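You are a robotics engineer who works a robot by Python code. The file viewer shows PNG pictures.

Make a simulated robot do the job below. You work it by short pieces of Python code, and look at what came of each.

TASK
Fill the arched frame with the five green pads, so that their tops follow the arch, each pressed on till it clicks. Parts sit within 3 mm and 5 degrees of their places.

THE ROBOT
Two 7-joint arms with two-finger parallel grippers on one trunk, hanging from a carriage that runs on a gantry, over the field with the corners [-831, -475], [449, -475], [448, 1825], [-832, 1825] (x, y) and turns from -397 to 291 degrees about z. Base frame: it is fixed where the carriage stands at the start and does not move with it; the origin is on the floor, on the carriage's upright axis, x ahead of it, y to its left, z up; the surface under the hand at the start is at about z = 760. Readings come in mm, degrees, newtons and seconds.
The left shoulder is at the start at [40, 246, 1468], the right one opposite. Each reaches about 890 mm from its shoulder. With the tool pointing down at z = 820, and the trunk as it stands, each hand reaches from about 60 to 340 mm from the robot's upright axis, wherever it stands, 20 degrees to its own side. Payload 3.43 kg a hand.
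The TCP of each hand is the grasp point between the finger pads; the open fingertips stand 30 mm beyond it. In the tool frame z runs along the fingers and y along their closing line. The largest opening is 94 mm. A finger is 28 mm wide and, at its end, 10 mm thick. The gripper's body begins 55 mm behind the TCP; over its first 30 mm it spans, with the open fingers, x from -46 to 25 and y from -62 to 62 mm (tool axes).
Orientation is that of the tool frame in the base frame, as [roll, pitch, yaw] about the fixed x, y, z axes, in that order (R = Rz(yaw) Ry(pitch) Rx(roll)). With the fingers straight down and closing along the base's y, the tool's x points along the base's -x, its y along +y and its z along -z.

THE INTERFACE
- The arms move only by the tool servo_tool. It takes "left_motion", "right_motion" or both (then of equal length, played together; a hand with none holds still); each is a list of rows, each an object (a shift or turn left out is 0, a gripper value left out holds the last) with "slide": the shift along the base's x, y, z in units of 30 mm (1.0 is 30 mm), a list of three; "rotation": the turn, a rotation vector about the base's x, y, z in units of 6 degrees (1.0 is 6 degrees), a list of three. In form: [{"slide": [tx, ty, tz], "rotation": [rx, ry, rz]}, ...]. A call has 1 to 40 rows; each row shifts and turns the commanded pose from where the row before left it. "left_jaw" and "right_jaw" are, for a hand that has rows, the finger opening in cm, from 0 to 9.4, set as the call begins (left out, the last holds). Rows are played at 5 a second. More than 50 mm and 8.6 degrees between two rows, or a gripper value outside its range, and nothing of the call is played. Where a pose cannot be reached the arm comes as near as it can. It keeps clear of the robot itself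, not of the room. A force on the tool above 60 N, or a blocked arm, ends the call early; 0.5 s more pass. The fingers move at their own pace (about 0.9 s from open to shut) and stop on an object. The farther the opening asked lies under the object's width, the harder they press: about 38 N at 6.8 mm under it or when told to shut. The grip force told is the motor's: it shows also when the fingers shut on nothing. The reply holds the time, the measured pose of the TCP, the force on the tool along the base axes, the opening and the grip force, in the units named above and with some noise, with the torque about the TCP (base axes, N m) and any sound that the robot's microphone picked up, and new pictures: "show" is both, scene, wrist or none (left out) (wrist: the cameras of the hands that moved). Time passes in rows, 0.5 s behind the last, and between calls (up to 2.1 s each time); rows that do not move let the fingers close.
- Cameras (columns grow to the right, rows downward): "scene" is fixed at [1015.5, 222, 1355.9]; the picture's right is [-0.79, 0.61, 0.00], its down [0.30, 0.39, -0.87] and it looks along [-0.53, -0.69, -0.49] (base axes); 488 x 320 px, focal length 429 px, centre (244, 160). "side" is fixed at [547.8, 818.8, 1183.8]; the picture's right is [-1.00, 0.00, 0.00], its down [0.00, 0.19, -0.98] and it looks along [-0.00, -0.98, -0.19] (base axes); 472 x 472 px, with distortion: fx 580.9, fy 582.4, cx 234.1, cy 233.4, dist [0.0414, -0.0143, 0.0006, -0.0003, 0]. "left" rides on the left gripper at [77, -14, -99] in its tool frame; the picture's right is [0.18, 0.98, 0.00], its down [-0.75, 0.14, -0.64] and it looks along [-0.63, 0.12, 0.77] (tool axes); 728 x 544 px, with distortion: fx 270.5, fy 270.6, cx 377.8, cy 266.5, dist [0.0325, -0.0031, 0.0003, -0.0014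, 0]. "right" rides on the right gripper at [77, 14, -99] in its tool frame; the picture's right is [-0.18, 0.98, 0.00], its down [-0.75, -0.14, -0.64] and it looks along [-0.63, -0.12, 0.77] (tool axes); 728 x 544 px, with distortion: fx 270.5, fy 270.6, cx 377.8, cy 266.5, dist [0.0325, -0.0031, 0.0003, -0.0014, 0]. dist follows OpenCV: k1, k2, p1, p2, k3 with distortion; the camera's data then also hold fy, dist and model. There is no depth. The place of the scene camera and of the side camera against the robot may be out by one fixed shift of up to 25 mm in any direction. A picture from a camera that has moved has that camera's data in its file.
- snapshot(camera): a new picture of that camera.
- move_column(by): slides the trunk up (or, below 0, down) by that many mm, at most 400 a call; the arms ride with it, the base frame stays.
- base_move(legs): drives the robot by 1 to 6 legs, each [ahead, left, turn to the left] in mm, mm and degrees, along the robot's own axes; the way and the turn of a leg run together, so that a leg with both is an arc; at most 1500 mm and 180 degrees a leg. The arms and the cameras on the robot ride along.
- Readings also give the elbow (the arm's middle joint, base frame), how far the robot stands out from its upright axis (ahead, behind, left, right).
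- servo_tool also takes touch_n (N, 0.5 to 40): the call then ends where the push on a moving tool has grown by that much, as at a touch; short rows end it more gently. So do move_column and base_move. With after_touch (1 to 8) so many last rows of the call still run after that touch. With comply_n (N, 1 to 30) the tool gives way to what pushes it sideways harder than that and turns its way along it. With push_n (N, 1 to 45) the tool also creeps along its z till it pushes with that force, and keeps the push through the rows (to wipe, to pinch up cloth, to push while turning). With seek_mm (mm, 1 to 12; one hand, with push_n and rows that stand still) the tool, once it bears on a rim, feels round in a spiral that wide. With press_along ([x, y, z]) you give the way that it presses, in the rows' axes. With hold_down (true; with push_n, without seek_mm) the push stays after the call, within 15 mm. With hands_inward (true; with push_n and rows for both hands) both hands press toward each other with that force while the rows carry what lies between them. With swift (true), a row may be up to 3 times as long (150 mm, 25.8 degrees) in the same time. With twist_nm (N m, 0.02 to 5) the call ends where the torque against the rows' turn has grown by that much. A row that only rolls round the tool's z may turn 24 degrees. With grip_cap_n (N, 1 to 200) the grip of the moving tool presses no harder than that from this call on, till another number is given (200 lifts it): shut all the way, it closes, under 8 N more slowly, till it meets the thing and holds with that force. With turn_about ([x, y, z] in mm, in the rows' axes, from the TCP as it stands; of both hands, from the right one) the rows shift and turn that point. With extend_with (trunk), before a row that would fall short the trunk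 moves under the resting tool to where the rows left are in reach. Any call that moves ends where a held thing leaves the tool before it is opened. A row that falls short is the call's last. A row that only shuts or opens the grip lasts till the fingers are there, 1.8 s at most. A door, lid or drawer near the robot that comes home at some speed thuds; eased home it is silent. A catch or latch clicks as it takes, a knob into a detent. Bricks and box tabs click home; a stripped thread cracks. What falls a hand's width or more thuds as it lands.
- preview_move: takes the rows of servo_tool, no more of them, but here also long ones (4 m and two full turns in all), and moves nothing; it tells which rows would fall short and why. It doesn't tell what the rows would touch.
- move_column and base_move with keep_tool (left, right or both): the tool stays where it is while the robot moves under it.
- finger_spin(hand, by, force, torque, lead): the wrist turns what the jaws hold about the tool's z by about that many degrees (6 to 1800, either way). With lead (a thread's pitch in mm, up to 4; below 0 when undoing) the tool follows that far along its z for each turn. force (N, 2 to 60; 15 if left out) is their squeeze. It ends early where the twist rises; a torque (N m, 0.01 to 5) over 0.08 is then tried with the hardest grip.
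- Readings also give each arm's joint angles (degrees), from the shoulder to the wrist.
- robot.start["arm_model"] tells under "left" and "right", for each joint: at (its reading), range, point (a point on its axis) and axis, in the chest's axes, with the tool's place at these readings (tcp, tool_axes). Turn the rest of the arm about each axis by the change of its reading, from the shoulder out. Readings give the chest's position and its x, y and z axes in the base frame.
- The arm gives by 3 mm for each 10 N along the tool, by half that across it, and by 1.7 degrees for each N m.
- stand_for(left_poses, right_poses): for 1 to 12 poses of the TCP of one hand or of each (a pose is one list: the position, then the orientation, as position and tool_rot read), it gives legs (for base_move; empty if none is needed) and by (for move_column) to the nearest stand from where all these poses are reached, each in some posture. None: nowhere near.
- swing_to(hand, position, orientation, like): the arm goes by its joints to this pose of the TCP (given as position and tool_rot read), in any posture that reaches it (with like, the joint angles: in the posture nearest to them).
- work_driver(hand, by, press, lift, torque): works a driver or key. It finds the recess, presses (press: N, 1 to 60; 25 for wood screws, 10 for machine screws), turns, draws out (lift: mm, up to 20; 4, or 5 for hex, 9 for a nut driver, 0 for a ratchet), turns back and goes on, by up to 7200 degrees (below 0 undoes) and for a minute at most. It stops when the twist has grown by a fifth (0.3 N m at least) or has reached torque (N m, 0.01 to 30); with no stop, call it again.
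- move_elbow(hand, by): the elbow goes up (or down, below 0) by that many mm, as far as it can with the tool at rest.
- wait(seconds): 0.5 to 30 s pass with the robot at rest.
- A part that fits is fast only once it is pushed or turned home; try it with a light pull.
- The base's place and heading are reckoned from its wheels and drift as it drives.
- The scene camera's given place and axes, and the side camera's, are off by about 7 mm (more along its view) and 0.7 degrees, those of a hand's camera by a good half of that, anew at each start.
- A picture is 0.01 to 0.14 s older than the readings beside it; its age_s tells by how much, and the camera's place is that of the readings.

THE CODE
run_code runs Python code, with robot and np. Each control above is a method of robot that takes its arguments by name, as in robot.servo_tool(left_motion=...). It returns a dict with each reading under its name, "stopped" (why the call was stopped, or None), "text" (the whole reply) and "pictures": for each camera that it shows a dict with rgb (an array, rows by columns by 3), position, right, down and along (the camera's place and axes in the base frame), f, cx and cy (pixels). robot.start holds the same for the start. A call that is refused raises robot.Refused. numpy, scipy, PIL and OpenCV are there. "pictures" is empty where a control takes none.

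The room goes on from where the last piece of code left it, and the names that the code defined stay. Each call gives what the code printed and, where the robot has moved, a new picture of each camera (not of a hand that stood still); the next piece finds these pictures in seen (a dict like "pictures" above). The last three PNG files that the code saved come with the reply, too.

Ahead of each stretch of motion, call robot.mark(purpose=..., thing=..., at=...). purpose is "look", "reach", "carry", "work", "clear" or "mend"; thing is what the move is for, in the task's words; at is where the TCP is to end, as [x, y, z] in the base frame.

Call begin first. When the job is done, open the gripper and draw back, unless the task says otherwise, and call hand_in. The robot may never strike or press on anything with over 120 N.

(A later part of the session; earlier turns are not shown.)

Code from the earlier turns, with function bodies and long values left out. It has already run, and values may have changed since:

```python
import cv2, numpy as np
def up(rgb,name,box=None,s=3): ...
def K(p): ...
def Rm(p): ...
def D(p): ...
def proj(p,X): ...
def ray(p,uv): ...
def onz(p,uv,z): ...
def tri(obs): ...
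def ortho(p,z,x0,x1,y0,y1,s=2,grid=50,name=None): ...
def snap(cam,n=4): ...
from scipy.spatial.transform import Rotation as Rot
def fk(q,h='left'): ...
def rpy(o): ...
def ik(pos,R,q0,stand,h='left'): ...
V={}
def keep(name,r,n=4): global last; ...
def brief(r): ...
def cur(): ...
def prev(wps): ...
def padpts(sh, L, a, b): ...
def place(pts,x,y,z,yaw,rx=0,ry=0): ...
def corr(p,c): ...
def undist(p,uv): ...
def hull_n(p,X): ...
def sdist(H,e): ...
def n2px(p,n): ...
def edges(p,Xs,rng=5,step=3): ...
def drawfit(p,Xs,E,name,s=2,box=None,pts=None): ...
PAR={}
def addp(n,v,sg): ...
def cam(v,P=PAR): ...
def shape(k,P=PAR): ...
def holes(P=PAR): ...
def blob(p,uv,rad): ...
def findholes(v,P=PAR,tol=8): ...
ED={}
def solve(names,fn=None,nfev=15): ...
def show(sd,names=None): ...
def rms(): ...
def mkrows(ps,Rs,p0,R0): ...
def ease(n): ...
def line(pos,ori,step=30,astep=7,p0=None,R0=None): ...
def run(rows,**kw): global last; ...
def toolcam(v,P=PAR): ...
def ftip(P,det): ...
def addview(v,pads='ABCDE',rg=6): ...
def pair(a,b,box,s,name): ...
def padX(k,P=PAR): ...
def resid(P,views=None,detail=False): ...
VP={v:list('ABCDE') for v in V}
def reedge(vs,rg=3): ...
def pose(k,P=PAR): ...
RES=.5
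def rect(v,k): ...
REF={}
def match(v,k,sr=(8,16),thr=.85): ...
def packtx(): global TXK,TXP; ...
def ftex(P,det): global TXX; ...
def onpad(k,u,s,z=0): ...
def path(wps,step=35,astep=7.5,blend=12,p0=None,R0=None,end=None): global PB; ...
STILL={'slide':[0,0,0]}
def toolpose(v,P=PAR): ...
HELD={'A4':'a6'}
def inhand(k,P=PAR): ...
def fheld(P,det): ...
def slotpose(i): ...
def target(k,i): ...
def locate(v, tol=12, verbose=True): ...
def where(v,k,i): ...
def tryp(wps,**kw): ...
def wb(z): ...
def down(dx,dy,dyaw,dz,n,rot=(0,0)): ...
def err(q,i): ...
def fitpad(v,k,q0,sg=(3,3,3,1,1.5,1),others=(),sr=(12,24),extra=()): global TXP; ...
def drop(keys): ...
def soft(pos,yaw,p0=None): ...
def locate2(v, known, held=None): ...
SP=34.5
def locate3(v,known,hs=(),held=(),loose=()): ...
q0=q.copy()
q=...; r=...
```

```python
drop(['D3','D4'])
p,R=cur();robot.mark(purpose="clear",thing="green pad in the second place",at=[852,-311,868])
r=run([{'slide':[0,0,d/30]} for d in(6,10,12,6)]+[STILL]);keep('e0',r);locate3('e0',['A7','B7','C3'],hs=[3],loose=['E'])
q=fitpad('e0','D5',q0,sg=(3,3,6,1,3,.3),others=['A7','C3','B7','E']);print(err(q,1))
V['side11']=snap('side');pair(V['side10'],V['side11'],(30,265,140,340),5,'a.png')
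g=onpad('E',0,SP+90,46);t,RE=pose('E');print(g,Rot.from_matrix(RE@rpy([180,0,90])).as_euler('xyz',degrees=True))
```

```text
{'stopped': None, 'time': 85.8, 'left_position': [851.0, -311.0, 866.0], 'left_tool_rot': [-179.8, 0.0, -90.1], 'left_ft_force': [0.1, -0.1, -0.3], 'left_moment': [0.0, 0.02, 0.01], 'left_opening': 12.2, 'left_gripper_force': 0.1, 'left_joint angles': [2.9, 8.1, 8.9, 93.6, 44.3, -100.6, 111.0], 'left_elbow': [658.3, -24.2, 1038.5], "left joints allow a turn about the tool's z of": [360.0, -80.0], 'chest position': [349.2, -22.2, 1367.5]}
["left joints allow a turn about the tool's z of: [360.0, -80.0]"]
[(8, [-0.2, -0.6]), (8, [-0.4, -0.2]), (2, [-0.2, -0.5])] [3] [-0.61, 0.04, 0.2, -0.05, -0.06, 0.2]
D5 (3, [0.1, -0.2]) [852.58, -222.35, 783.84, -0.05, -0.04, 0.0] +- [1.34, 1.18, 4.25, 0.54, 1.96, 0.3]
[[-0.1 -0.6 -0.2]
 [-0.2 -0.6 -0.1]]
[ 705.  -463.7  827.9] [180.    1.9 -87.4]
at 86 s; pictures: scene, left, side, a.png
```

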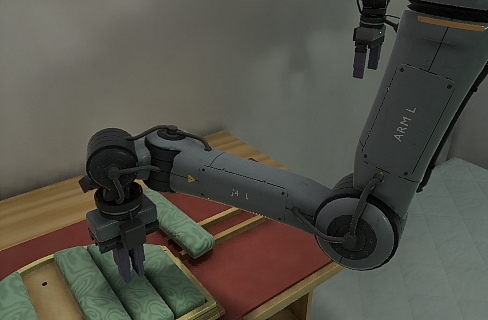

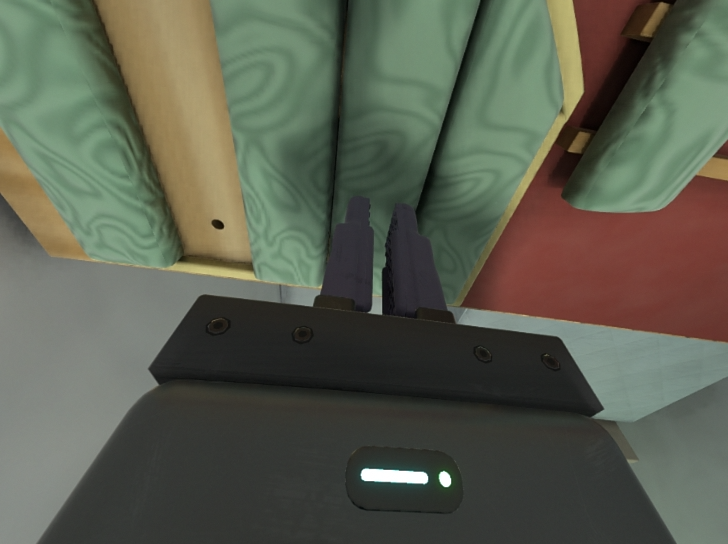

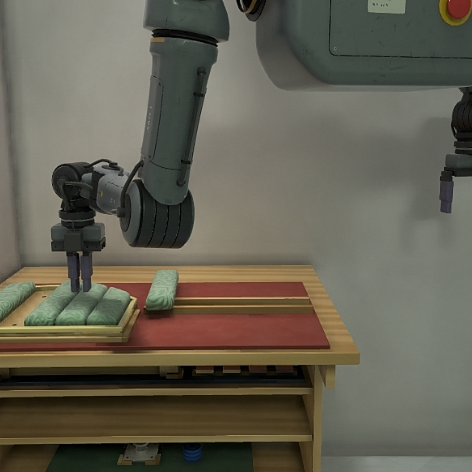

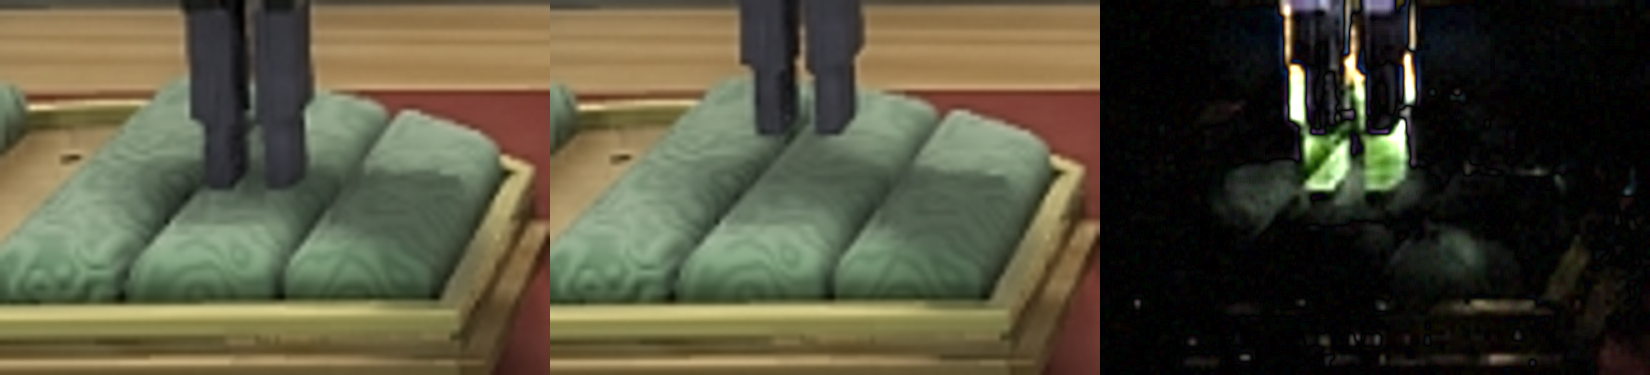

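```python
oE=Rot.from_matrix(RE@rpy([180,0,90])).as_euler('xyz',degrees=True);gp=onpad('E',0,SP+90,78)
rows=line(gp,oE,step=42);t=robot.preview_move(left_motion=rows)['text'];print(len(rows),t)
if t.startswith('every'):
    robot.mark(purpose="reach",thing="green pad for the fourth place",at=[float(a) for a in g])
    r=run(rows+[STILL],left_jaw=6.4);keep('e1',r)
    addp('v_e1',[0]*6,[.8,.8,.8,.12,.12,.12]);VP['e1']=['E','C3','D5','A7','B7']
    reedge(['e1'],7);solve(['v_e1'],lambda P:resid(P,['e1']));reedge(['e1'],3);solve(['v_e1'],lambda P:resid(P,['e1']));print(PAR['v_e1'],toolpose('e1')[0])
    drawfit(cam('e1'),{k:padX(k) for k in VP['e1']},ED['e1'],'a.png',2,(0,0,728,400))
```

```text
8 every row is in reach
{'stopped': None, 'time': 87.9, 'left_position': [705.2, -464.5, 861.4], 'left_tool_rot': [-179.7, 1.8, -87.5], 'left_ft_force': [1.3, -0.1, 0.1], 'left_moment': [-0.01, 0.0, 0.02], 'left_opening': 64.1, 'left_gripper_force': 0.2, 'left_joint angles': [20.8, 0.3, -14.0, 72.4, 49.0, -96.6, 131.1], 'left_elbow': [632.9, -136.8, 1064.2], "left joints allow a turn about the tool's z of": [360.0, -70.0], 'chest position': [349.3, -22.1, 1367.6]}
["left joints allow a turn about the tool's z of: [360.0, -70.0]"]
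[ 1.2  0.2  0.1 -0.1 -0.1 -0.1] [ 706.1 -465.4  860.8]
at 88 s; pictures: scene, left, side, a.png
```

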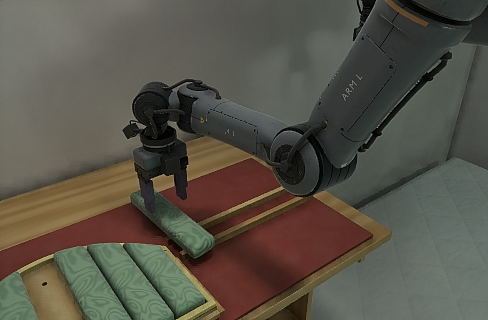

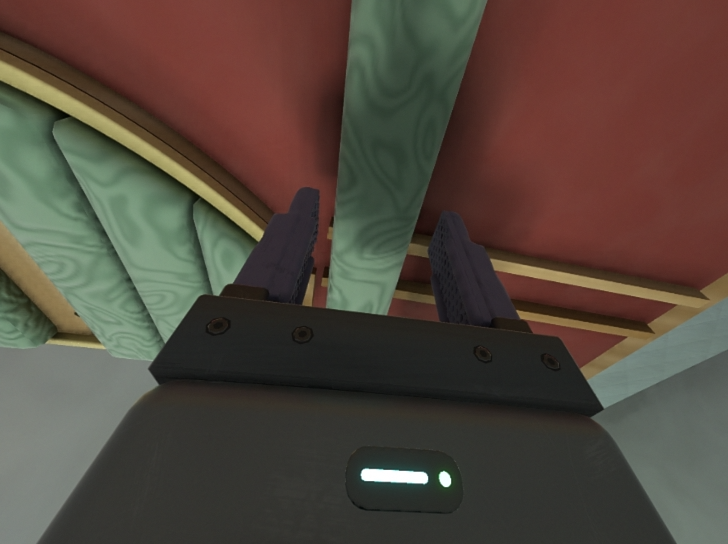

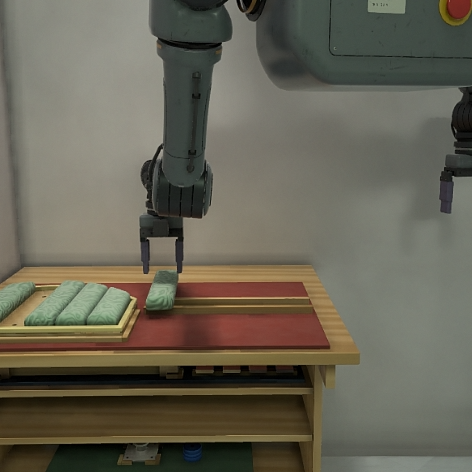

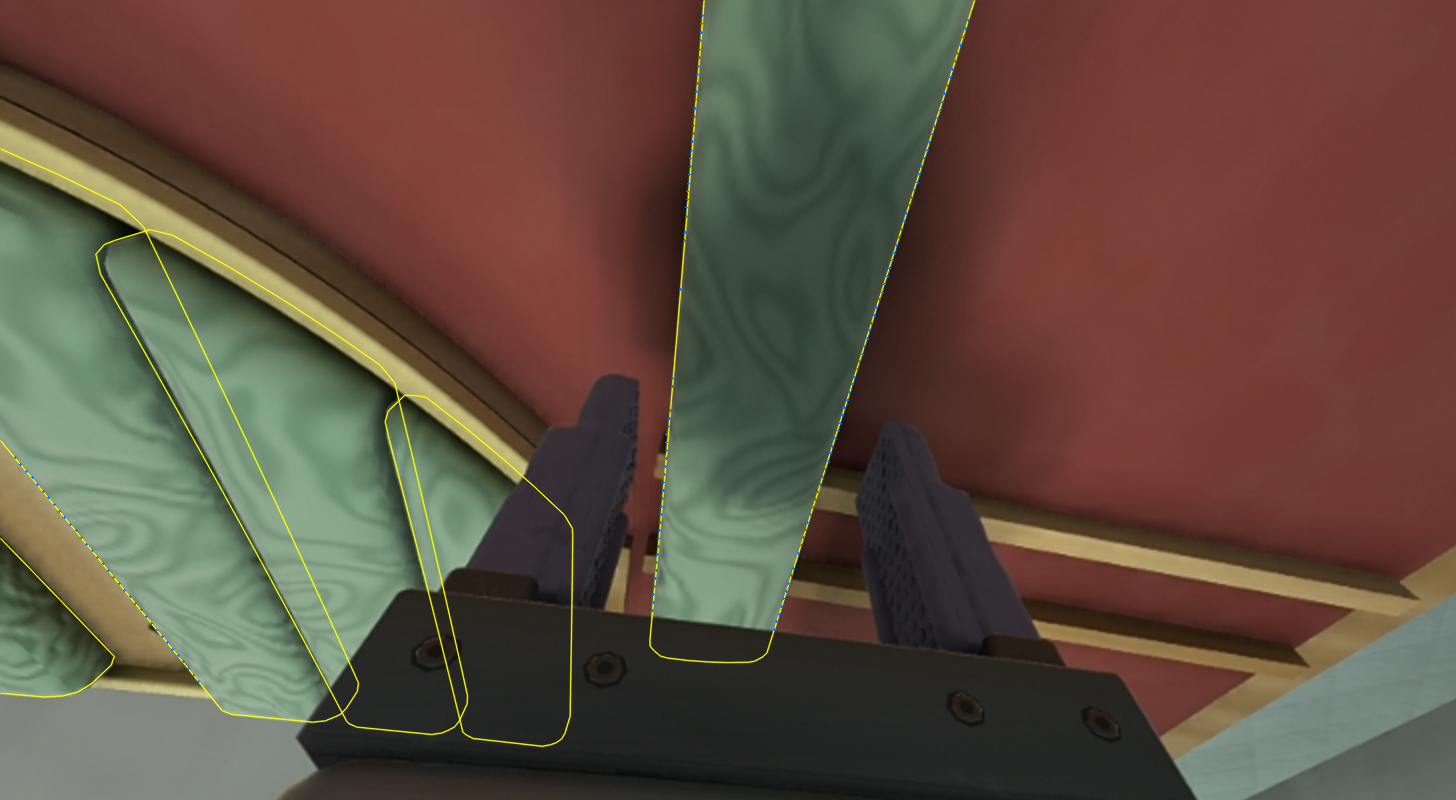

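```python
print([match('e1',k) for k in('A7','D5')]);REF['E']=rect('e1','E')[:2]
print([(v,match(v,'E')) for v in('e1','r0','a0','a1','b1','c1','d1','d2','a6','b0','d4','e0','d0')]);packtx()
for v in('side5','side6','side7','side8','side9','side10','scene5','scene6','scene7','scene8','scene9','scene10'):
    for k in('A7','B7','C3'): ED.get(v,{}).pop(k,None)
sd=solve(list(PAR),nfev=5);show(sd,['pA7','pB7','pC3','pD5','pE','tE','F','v_e1'])
def cross(v,k,k2):
    h,ok,_,_=rect(v,k);hr,okr,_,_=rect(*k2);T_=hr[100:260,26:70];c=cv2.matchTemplate(h[80:280,18:78],T_,cv2.TM_CCOEFF_NORMED);a,b=np.unravel_index(c.argmax(),c.shape);return round(float(c.max()),2),(b-8)*RES,(a-20)*RES
print([cross(v,k,('b1','B')) for v,k in[('a3','A3'),('c1','C'),('d1','D'),('e1','E')]])
g=onpad('E',0,SP+90,46.4);t,RE=pose('E');oE=Rot.from_matrix(RE@rpy([180,0,90])).as_euler('xyz',degrees=True);print(g,oE)
r=run(soft(g,oE,(toolpose('e1')[0]+cur()[0])/2));keep('e2',r);locate3('e2',['E'],loose=['C3','D5','A7','B7']);ih=(toolpose('e2')[0]-t)@RE;print(ih)
if 44.5<ih[2]<47.6:
    r=run([STILL],left_jaw=4.4);keep('e3',r)
    H=holes();m=(H[3]+H[8])/2;print(m);p,_=cur()
    rows,ok=tryp([((p[0],p[1],882),-87.4),((860,-420,884),-205),((m[0],m[1],882),-270),((m[0],m[1],866),-270)],step=34,astep=8.2,blend=8);print(PB[:5],PB[-4:])
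```

```text
[(8, [-0.5, -2.1]), (3, [-1.1, 0.7])]
[('e1', (12, [0.0, -0.0])), ('r0', (8, [0.4, 1.3])), ('a0', (5, [-0.5, 1.0])), ('a1', (2, [-0.6, 1.1])), ('b1', (2, [-0.8, 0.8])), ('c1', (3, [-1.1, 0.6])), ('d1', (1, [-1.2, -0.3])), ('d2', (1, [-1.6, 0.0])), ('a6', (0, None)), ('b0', (0, None)), ('d4', (1, [-0.6, 0.6])), ('e0', (1, [-0.6, 0.5])), ('d0', (0, None))]
pA7 [911.08, -221.57, 783.45, -0.2, 0.04, -0.33] +- [0.23, 0.24, 0.8, 0.06, 0.06, 0.19]
pB7 [1026.33, -221.74, 783.75, 0.08, -0.01, -0.64] +- [0.3, 0.29, 0.82, 0.08, 0.16, 0.27]
pC3 [794.45, -221.42, 783.73, -0.15, 0.09, 0.34] +- [0.28, 0.23, 0.85, 0.09, 0.15, 0.42]
pD5 [852.75, -221.86, 783.76, -0.05, 0.13, 0.0] +- [1.3, 0.66, 2.75, 0.52, 1.08, 0.3]
pE [710.58, -586.62, 182.53] +- [0.33, 0.52, 0.07]
tE [1.78] +- [0.07]
F [794.73, -256.01, 784.34, -0.0, 57.98] +- [0.2, 0.21, 0.8, 0.05, 0.06]
v_e1 [0.68, 0.71, 0.11, -0.1, -0.12, 0.13] +- [0.35, 0.41, 0.37, 0.09, 0.07, 0.06]
[(0.27, np.float64(0.0), np.float64(10.0)), (0.13, np.float64(4.0), np.float64(-3.5)), (0.85, np.float64(0.0), np.float64(-9.5)), (0.17, np.float64(-4.0), np.float64(9.0))]
[ 705.1 -463.7  828.6] [180.    1.8 -87.5]
{'stopped': None, 'time': 89.4, 'left_position': [705.0, -464.6, 829.9], 'left_tool_rot': [-179.8, 1.8, -87.5], 'left_ft_force': [0.4, -0.2, -0.3], 'left_moment': [-0.01, 0.01, 0.03], 'left_opening': 64.1, 'left_gripper_force': 0.0, 'left_joint angles': [20.5, -3.4, -8.8, 67.2, 46.8, -89.6, 129.5], 'left_elbow': [612.7, -141.9, 1062.4], "left joints allow a turn about the tool's z of": [360.0, -80.0], 'chest position': [349.2, -22.2, 1367.6]}
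["left joints allow a turn about the tool's z of: [360.0, -80.0]"]
[(9, [0.0, 0.5])] [] [2.52, 0.05, -0.52, -0.06, -0.03, 0.02]
[  -0.5 -124.2   47.3]
{'stopped': None, 'time': 90.1, 'left_position': [705.4, -464.5, 829.6], 'left_tool_rot': [179.7, 2.1, -87.4], 'left_ft_force': [-0.3, -0.2, 0.0], 'left_mean force': [-0.13, -0.44, 0.03], 'left_moment': [0.03, 0.03, 0.02], 'left_opening': 54.7, 'left_gripper_force': 38.1, 'left_joint angles': [20.8, -3.4, -8.5, 66.8, 46.7, -90.0, 129.4], 'left_elbow': [613.6, -145.5, 1064.3], "left joints allow a turn about the tool's z of": [360.0, -80.0], 'chest position': [349.2, -22.2, 1367.6]}
["left joints allow a turn about the tool's z of: [360.0, -80.0]"]
[ 968.7 -346.1  784.3]
26 every row is in reach
[[ 705.4 -464.5  840.9  -87.4]
 [ 705.4 -464.5  863.5  -87.4]
 [ 712.3 -462.5  882.1  -92.6]
 [ 723.  -459.4  882.2 -100.8]
 [ 733.7 -456.3  882.4 -109. ]] [[ 945.3 -362.   882.4 -256. ]
 [ 959.  -352.7  882.2 -264.2]
 [ 967.9 -346.6  877.2 -269.5]
 [ 968.7 -346.1  866.  -270. ]]
at 90 s; pictures: scene, left, side
```

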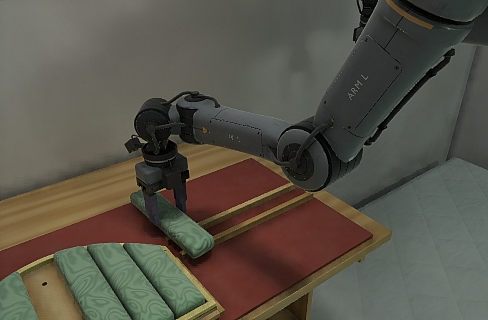

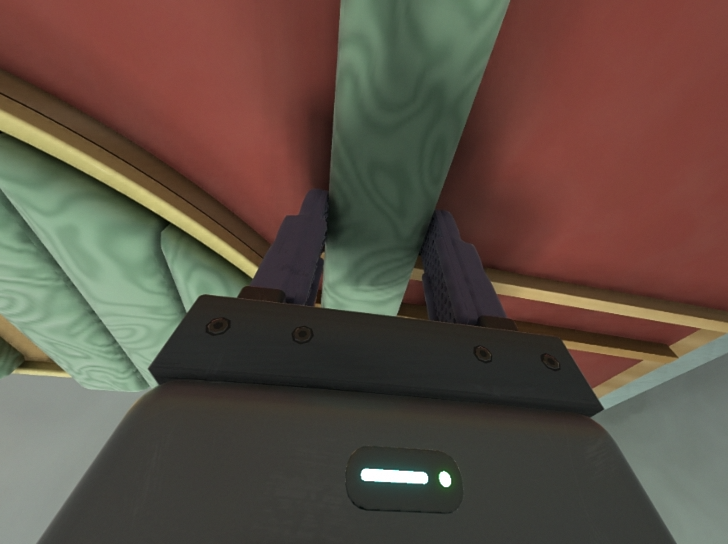

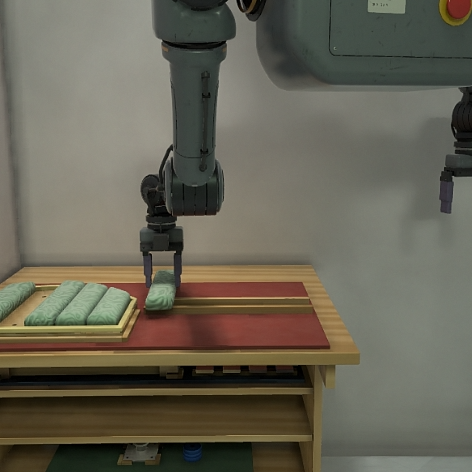

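```python
rows,ok=tryp([((p[0],p[1],885),-87.4),((860,-420,886),-205),((m[0],m[1],884),-270),((m[0],m[1],867),-270)],step=34,astep=8.2,blend=8)
if ok:
    robot.mark(purpose="carry",thing="green pad for the fourth place",at=[float(m[0]),float(m[1]),843])
    r=run(rows+[STILL]);keep('e4',r);V['side12']=snap('side');V['scene12']=snap('scene');p,_=cur()
    addp('pE2',[p[0],p[1]+124.2,p[2]-47.3,0,0,0],[3,3,3,1,1.5,1])
    locate3('e4',['A7','B7','D5','C3'],held=['E2'])
    q=fitpad('e4','E2',PAR['pE2'],others=['A7','C3','B7','D5'],extra=['side12','scene12']);HELD['E2']='e4';print(inhand('E2')[0],err(q,3),Rot.from_matrix(toolpose('e4')[1]).as_euler('xyz',degrees=True))
    drawfit(cam('e4'),{k:padX(k) for k in VP['e4']},ED['e4'],'a.png',2,(0,0,728,400),holes())
    drawfit(cam('side12'),{k:padX(k) for k in ['E2']},ED['side12'],'b.png',9,(0,250,170,345));pair(V['e3'],V['e4'],(320,0,520,320),3,'c.png')
```

```text
27 every row is in reach
{'stopped': None, 'time': 95.9, 'left_position': [968.4, -343.9, 865.1], 'left_tool_rot': [-179.7, -0.5, 90.3], 'left_ft_force': [0.5, -0.5, 0.0], 'left_moment': [0.02, -0.02, -0.03], 'left_opening': 54.7, 'left_gripper_force': 38.3, 'left_joint angles': [20.7, 13.2, 36.3, 67.8, -42.9, -93.4, -10.7], 'left_elbow': [723.4, -100.1, 1072.4], "left joints allow a turn about the tool's z of": [230.0, -360.0], 'chest position': [349.1, -22.1, 1367.6]}
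["left joints allow a turn about the tool's z of: [230.0, -360.0]"]
[(4, [-0.3, -0.3]), (5, [-0.4, -0.2]), (4, [-0.1, -0.3]), (0, None)] [] [-0.21, 0.45, 0.59, 0.08, -0.02, -0.13]
E2 (6, [-0.0, 0.5]) [968.45, -219.17, 818.7, 0.3, 0.41, 0.14] +- [0.69, 0.51, 1.67, 0.27, 0.59, 0.91]
[   0.  -124.5   47.3] [[-0.   2.4 34.1]
 [ 0.9  2.4 32.8]] [-179.8   -0.5   90.5]
at 96 s; pictures: scene, left, side, a.png, b.png, c.png
```

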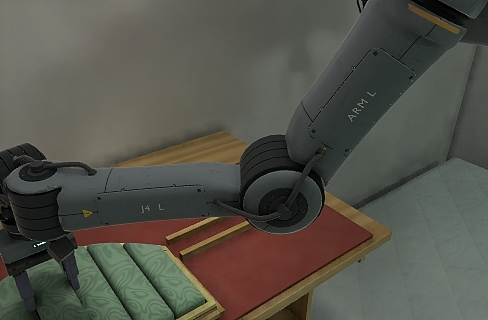

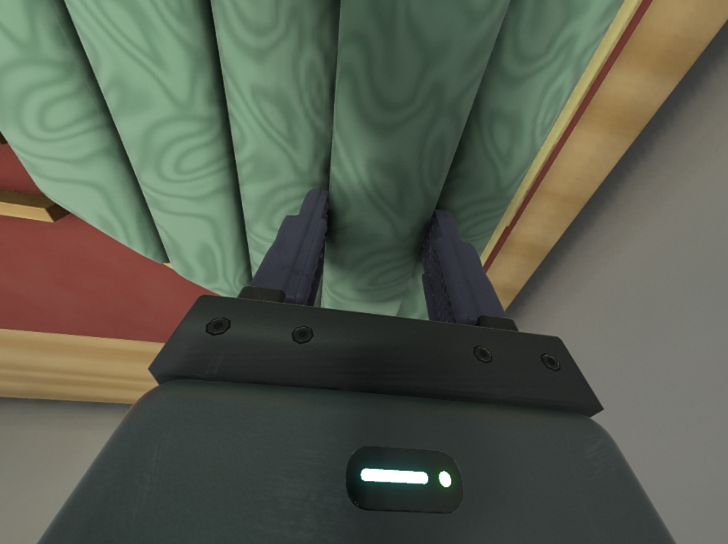

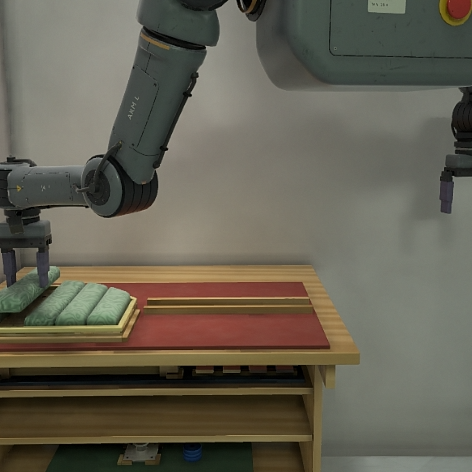

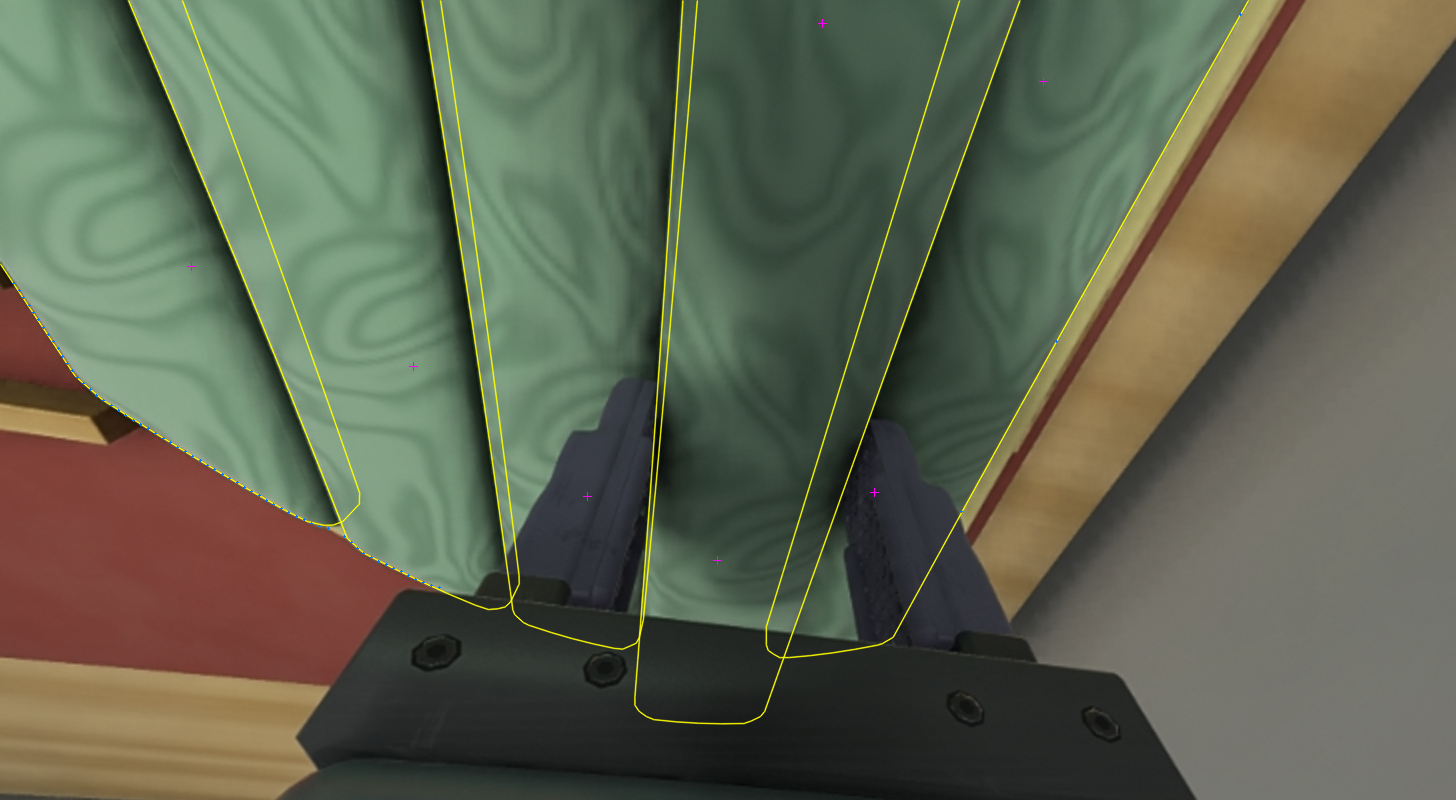

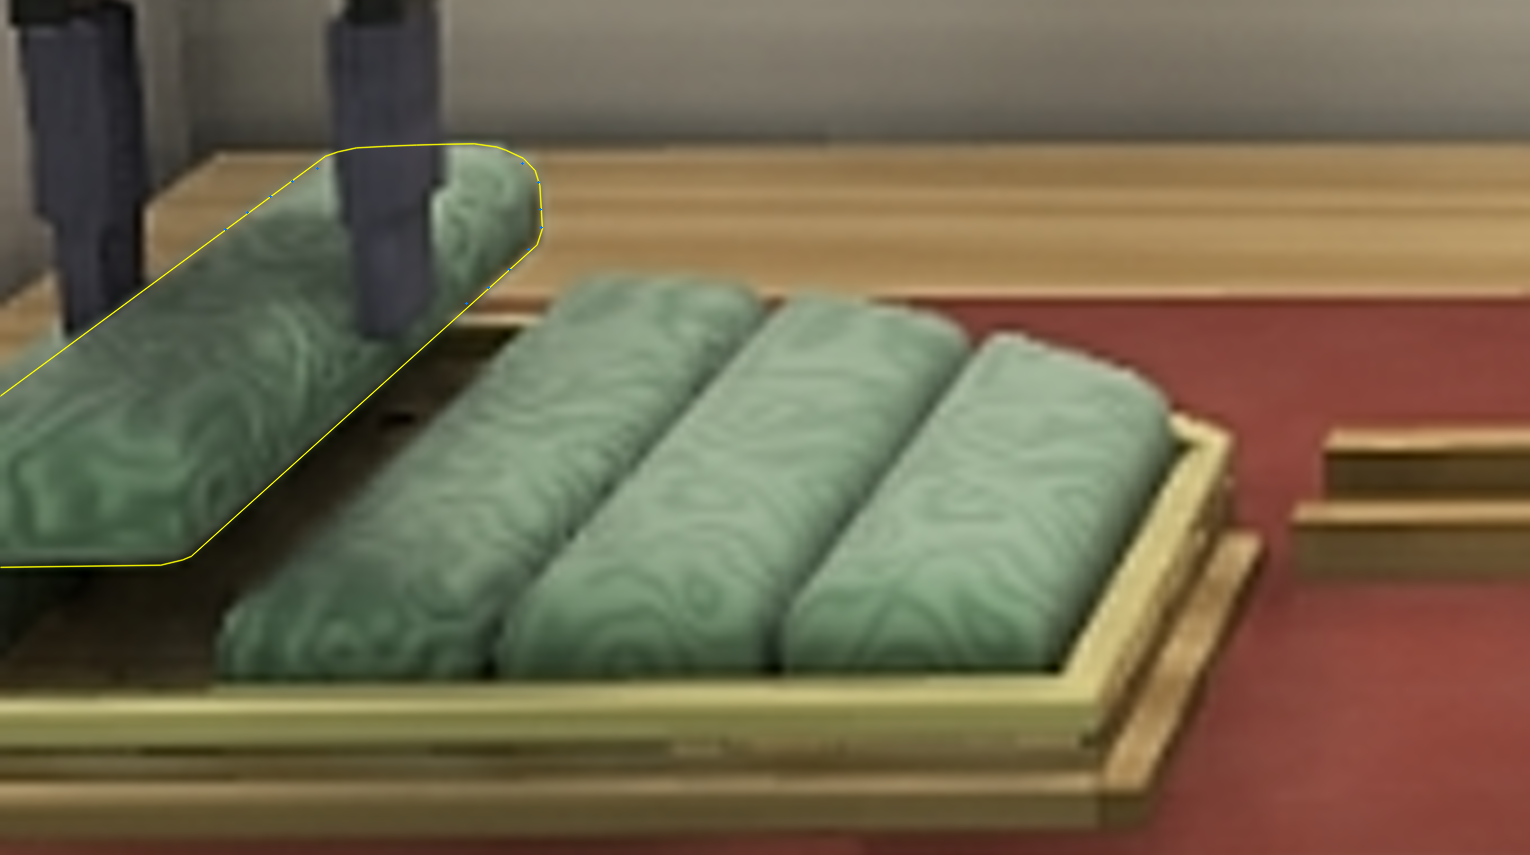

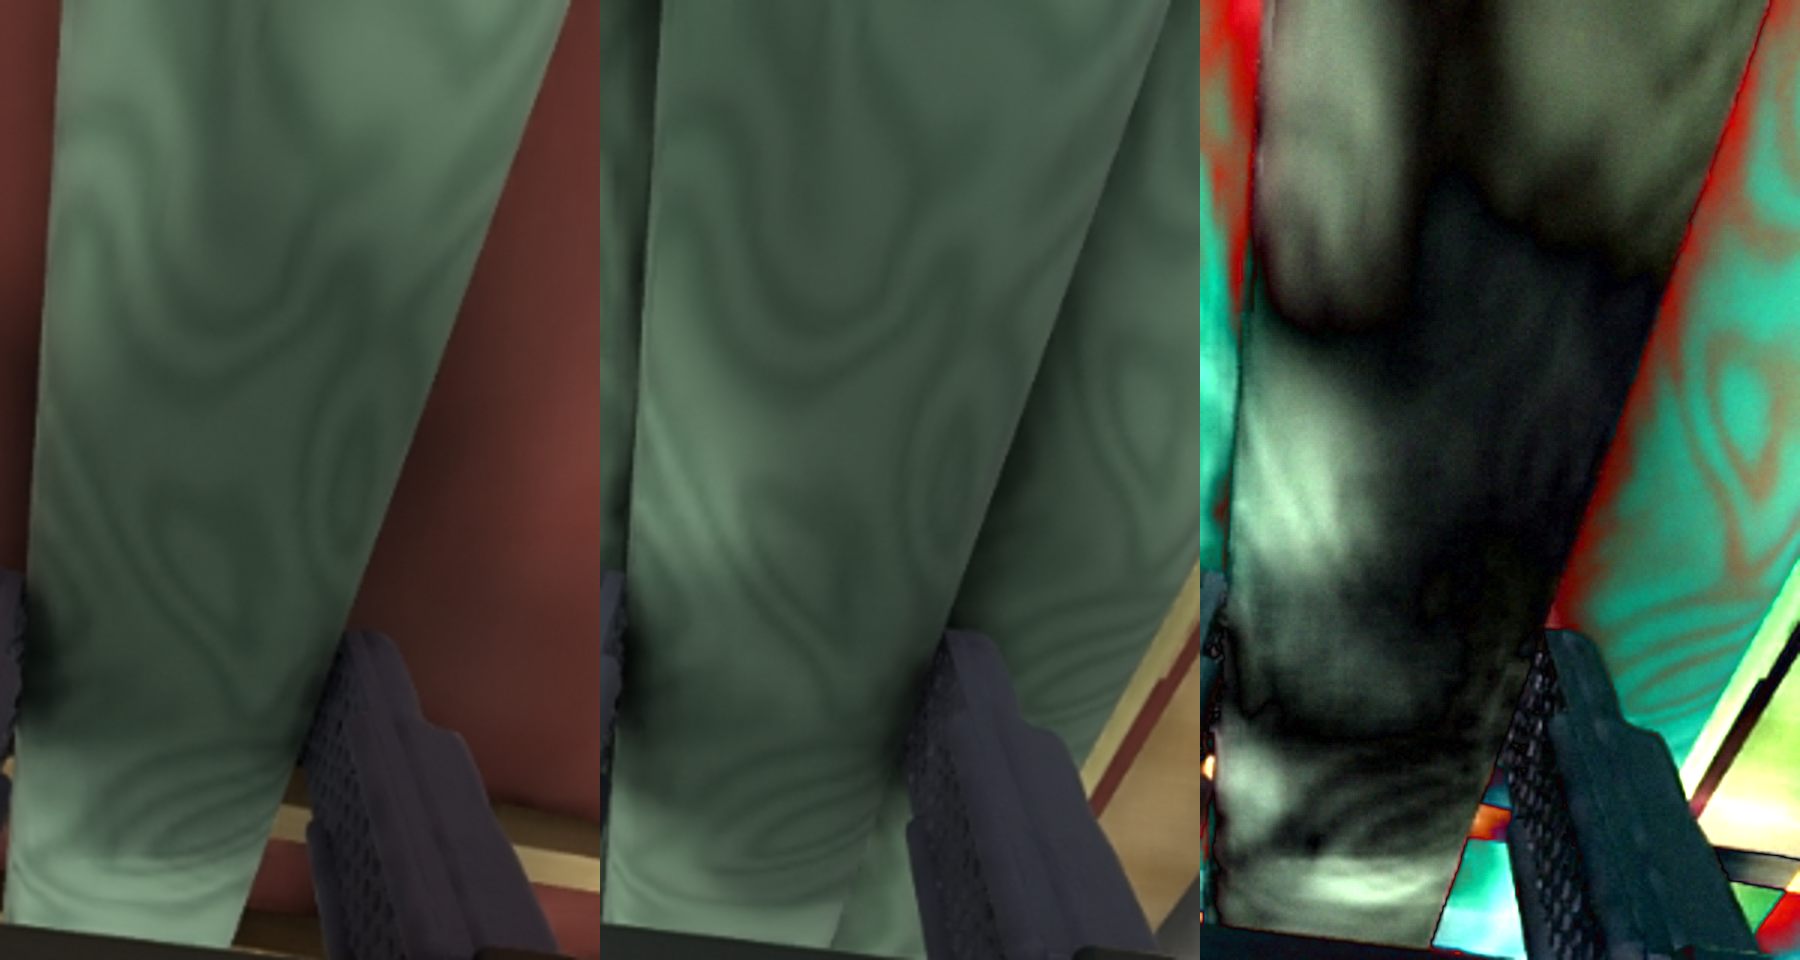

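```python
sd=solve(list(PAR),nfev=5);print(inhand('E2')[0],err(PAR['pE2'],3),PAR['pE2'],PAR['pD5']);e=err(PAR['pE2'],3);q=PAR['pE2']
r=run(down(-e[:,0].mean(),-e[:,1].mean()+.37,-q[3],20.5,7,rot=(-.4,0)),touch_n=3);keep('e5',r)
def chk(v):
    p,_=cur();addp('pE9',[p[0],p[1]+124.5,p[2]-47.3,0,0,0],[3,3,3,1,1.5,1]);locate3(v,['A7','B7','D5','C3'],held=['E9']);return where(v,'E2',3)
q=chk('e5')
```

```text
[  -0.  -124.5   47.4] [[-0.3  2.5 34.2]
 [ 1.   2.5 32.6]] [ 968.2 -219.   818.9    0.4    0.5    0.2] [ 852.6 -221.7  783.9   -0.     0.2    0. ]
{'stopped': None, 'time': 97.7, 'left_position': [969.6, -345.6, 844.7], 'left_tool_rot': [-180.0, 0.3, 90.0], 'left_ft_force': [0.5, -0.2, -0.4], 'left_moment': [-0.01, 0.03, 0.02], 'left_opening': 54.7, 'left_gripper_force': 37.9, 'left_joint angles': [20.0, 14.8, 33.8, 64.5, -41.5, -88.7, -10.8], 'left_elbow': [733.1, -95.2, 1074.6], "left joints allow a turn about the tool's z of": [230.0, -360.0], 'chest position': [349.1, -22.1, 1367.6]}
["left joints allow a turn about the tool's z of: [230.0, -360.0]"]
[(4, [-0.2, -0.3]), (6, [-0.3, -0.2]), (4, [0.4, -0.4]), (0, None)] [] [0.13, -0.04, 0.89, 0.05, 0.04, -0.08]
tool [969.61, -345.85, 845.94] near peg - hole [1.06, -0.07, 13.82] far [0.83, -0.07, 14.51]
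at 98 s; pictures: scene, left, side
```

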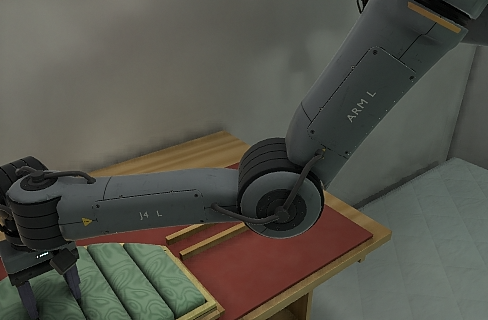

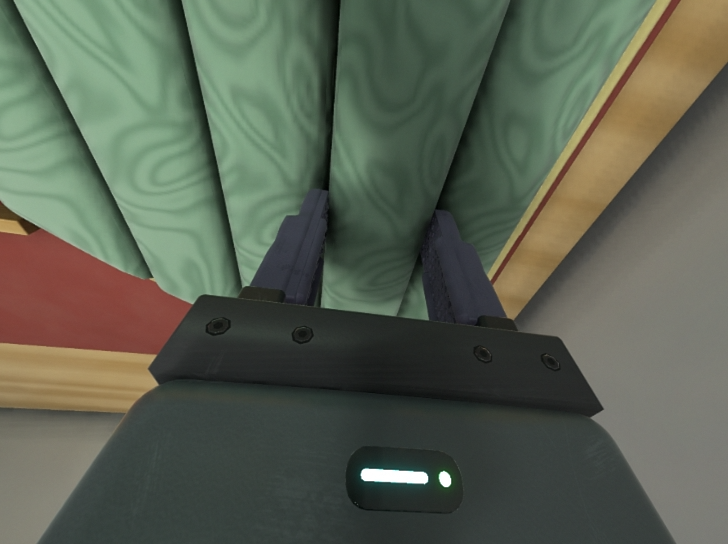

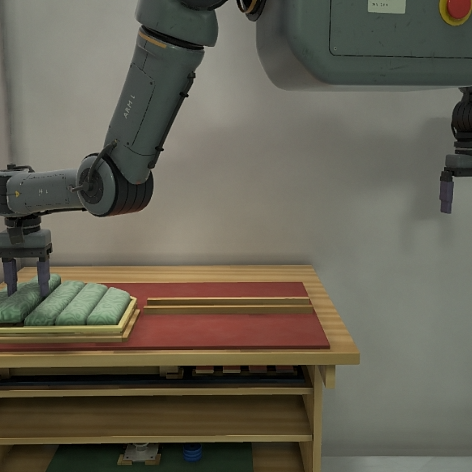

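```python
r=run([{'slide':[-.7/30,0,-1.2/30]},{'slide':[0,0,-1.4/30]},{'slide':[0,0,-1.2/30]}],touch_n=2);keep('e6',r);q=chk('e6');e=err(q,3)
if abs(e[:,:2]).max()<1.1:
    r=run([STILL],left_jaw=5.85);keep('e7',r);V['side13']=snap('side');chk('e7')
    q0=q.copy();q0[2]=785;q0[4:]=0
    q=fitpad('e7','E3',q0,sg=(3,3,6,1,3,.5),others=['A7','C3','B7','D5']);print(err(q,3))
    drawfit(cam('side13'),{k:padX(k) for k in ['E3']},None,'a.png',9,(0,250,170,345))
```

```text
{'stopped': None, 'time': 98.7, 'left_position': [968.0, -346.5, 842.0], 'left_tool_rot': [-180.0, 0.3, 90.1], 'left_ft_force': [0.7, 0.3, -0.7], 'left_moment': [-0.05, -0.01, 0.02], 'left_opening': 54.7, 'left_gripper_force': 38.0, 'left_joint angles': [19.8, 15.0, 33.2, 63.8, -41.1, -87.8, -10.7], 'left_elbow': [732.2, -93.8, 1075.5], "left joints allow a turn about the tool's z of": [230.0, -360.0], 'chest position': [349.1, -22.1, 1367.6]}
["left joints allow a turn about the tool's z of: [230.0, -360.0]"]
[(3, [-0.1, -0.2]), (6, [-0.3, -0.2]), (4, [0.4, -0.4]), (0, None)] [] [0.48, 0.4, 0.26, 0.03, 0.07, -0.05]
tool [968.31, -346.46, 841.56] near peg - hole [-0.21, -0.67, 9.49] far [-0.57, -0.67, 10.09]
{'stopped': None, 'time': 99.4, 'left_position': [968.0, -346.5, 842.3], 'left_tool_rot': [-180.0, 0.3, 90.1], 'left_ft_force': [-2.8, -0.6, 2.9], 'left_mean force': [-0.57, -0.04, -0.06], 'left_moment': [0.03, 0.01, 0.01], 'left_opening': 58.1, 'left_gripper_force': 0.1, 'left_joint angles': [19.8, 15.0, 33.2, 63.9, -41.1, -87.9, -10.7], 'left_elbow': [732.2, -93.8, 1075.5], "left joints allow a turn about the tool's z of": [230.0, -360.0], 'chest position': [349.1, -22.2, 1367.6]}
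["left joints allow a turn about the tool's z of: [230.0, -360.0]"]
[(3, [-0.2, -0.3]), (6, [-0.3, -0.2]), (4, [0.3, -0.4]), (0, None)] [] [0.4, 0.31, 0.27, 0.04, 0.06, -0.06]
tool [968.16, -346.47, 841.76] near peg - hole [-0.37, -0.65, 9.73] far [-0.69, -0.64, 10.25]
E3 (5, [0.0, 0.5]) [968.87, -221.43, 785.22, -0.48, 0.54, -0.01] +- [0.66, 0.93, 3.22, 0.35, 1.37, 0.5]
[[-0.1  0.   0.5]
 [-1.6  0.1 -1.2]]
at 99 s; pictures: scene, left, side, a.png
```

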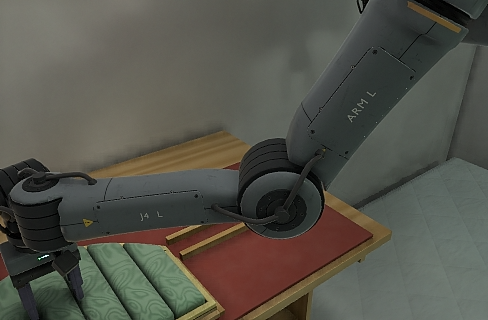

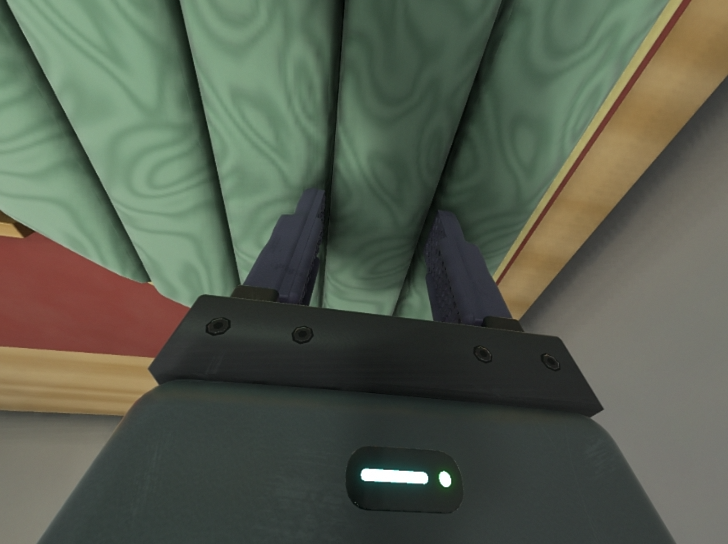

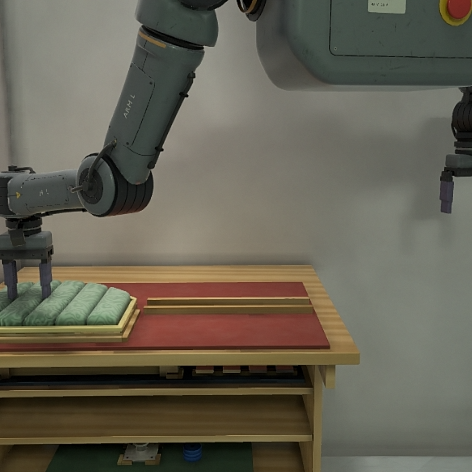

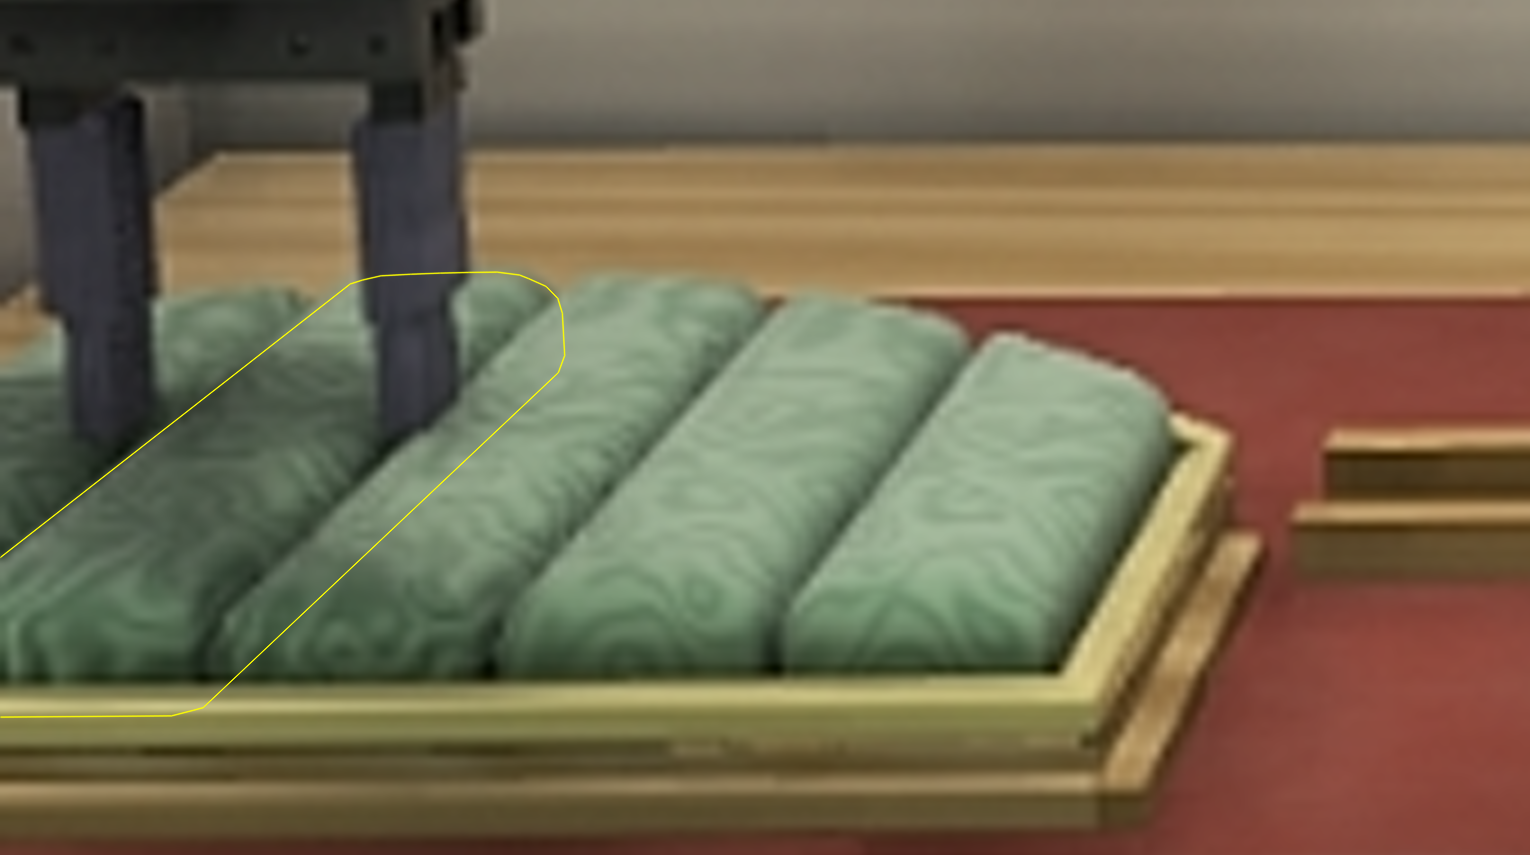

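```python
robot.mark(purpose="work",thing="green pad in the fourth place",at=[968.5,-346,843])
r=run([{'slide':[0,0,9/30]},STILL,STILL],left_jaw=1.2);keep('e8',r)
if r['left_opening']<20:
    r=run([STILL]*10,push_n=30);keep('e9',r);V['side14']=snap('side');V['scene14']=snap('scene')
    pair(V['side13'],V['side14'],(0,265,110,340),5,'a.png')
```

```text
{'stopped': None, 'time': 100.1, 'left_position': [968.7, -345.9, 851.8], 'left_tool_rot': [-180.0, 0.3, 90.1], 'left_ft_force': [0.0, -0.8, -0.5], 'left_mean force': [-0.53, 0.51, 0.06], 'left_moment': [0.01, 0.01, 0.0], 'left_opening': 12.1, 'left_gripper_force': 0.1, 'left_joint angles': [19.9, 14.1, 34.6, 65.8, -42.0, -89.9, -10.7], 'left_elbow': [727.7, -97.2, 1072.7], "left joints allow a turn about the tool's z of": [230.0, -360.0], 'chest position': [349.1, -22.1, 1367.6]}
["left joints allow a turn about the tool's z of: [230.0, -360.0]"]
{'stopped': None, 'time': 102.3, 'left_position': [968.0, -346.3, 842.9], 'left_tool_rot': [-179.6, 0.1, 90.0], 'left_ft_force': [-12.5, 7.4, 30.6], 'left_mean force': [-9.8, 6.28, 24.0], 'left_moment': [0.2, 0.35, 0.06], 'left_opening': 12.0, 'left_gripper_force': 0.1, 'left_joint angles': [20.1, 14.9, 33.5, 63.8, -41.3, -88.6, -10.7], 'left_elbow': [730.4, -95.3, 1074.1], "left joints allow a turn about the tool's z of": [230.0, -360.0], 'chest position': [349.3, -22.0, 1367.7]}
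["left joints allow a turn about the tool's z of: [230.0, -360.0]", 'heard: snap']
at 102 s; pictures: scene, left, side, a.png
```

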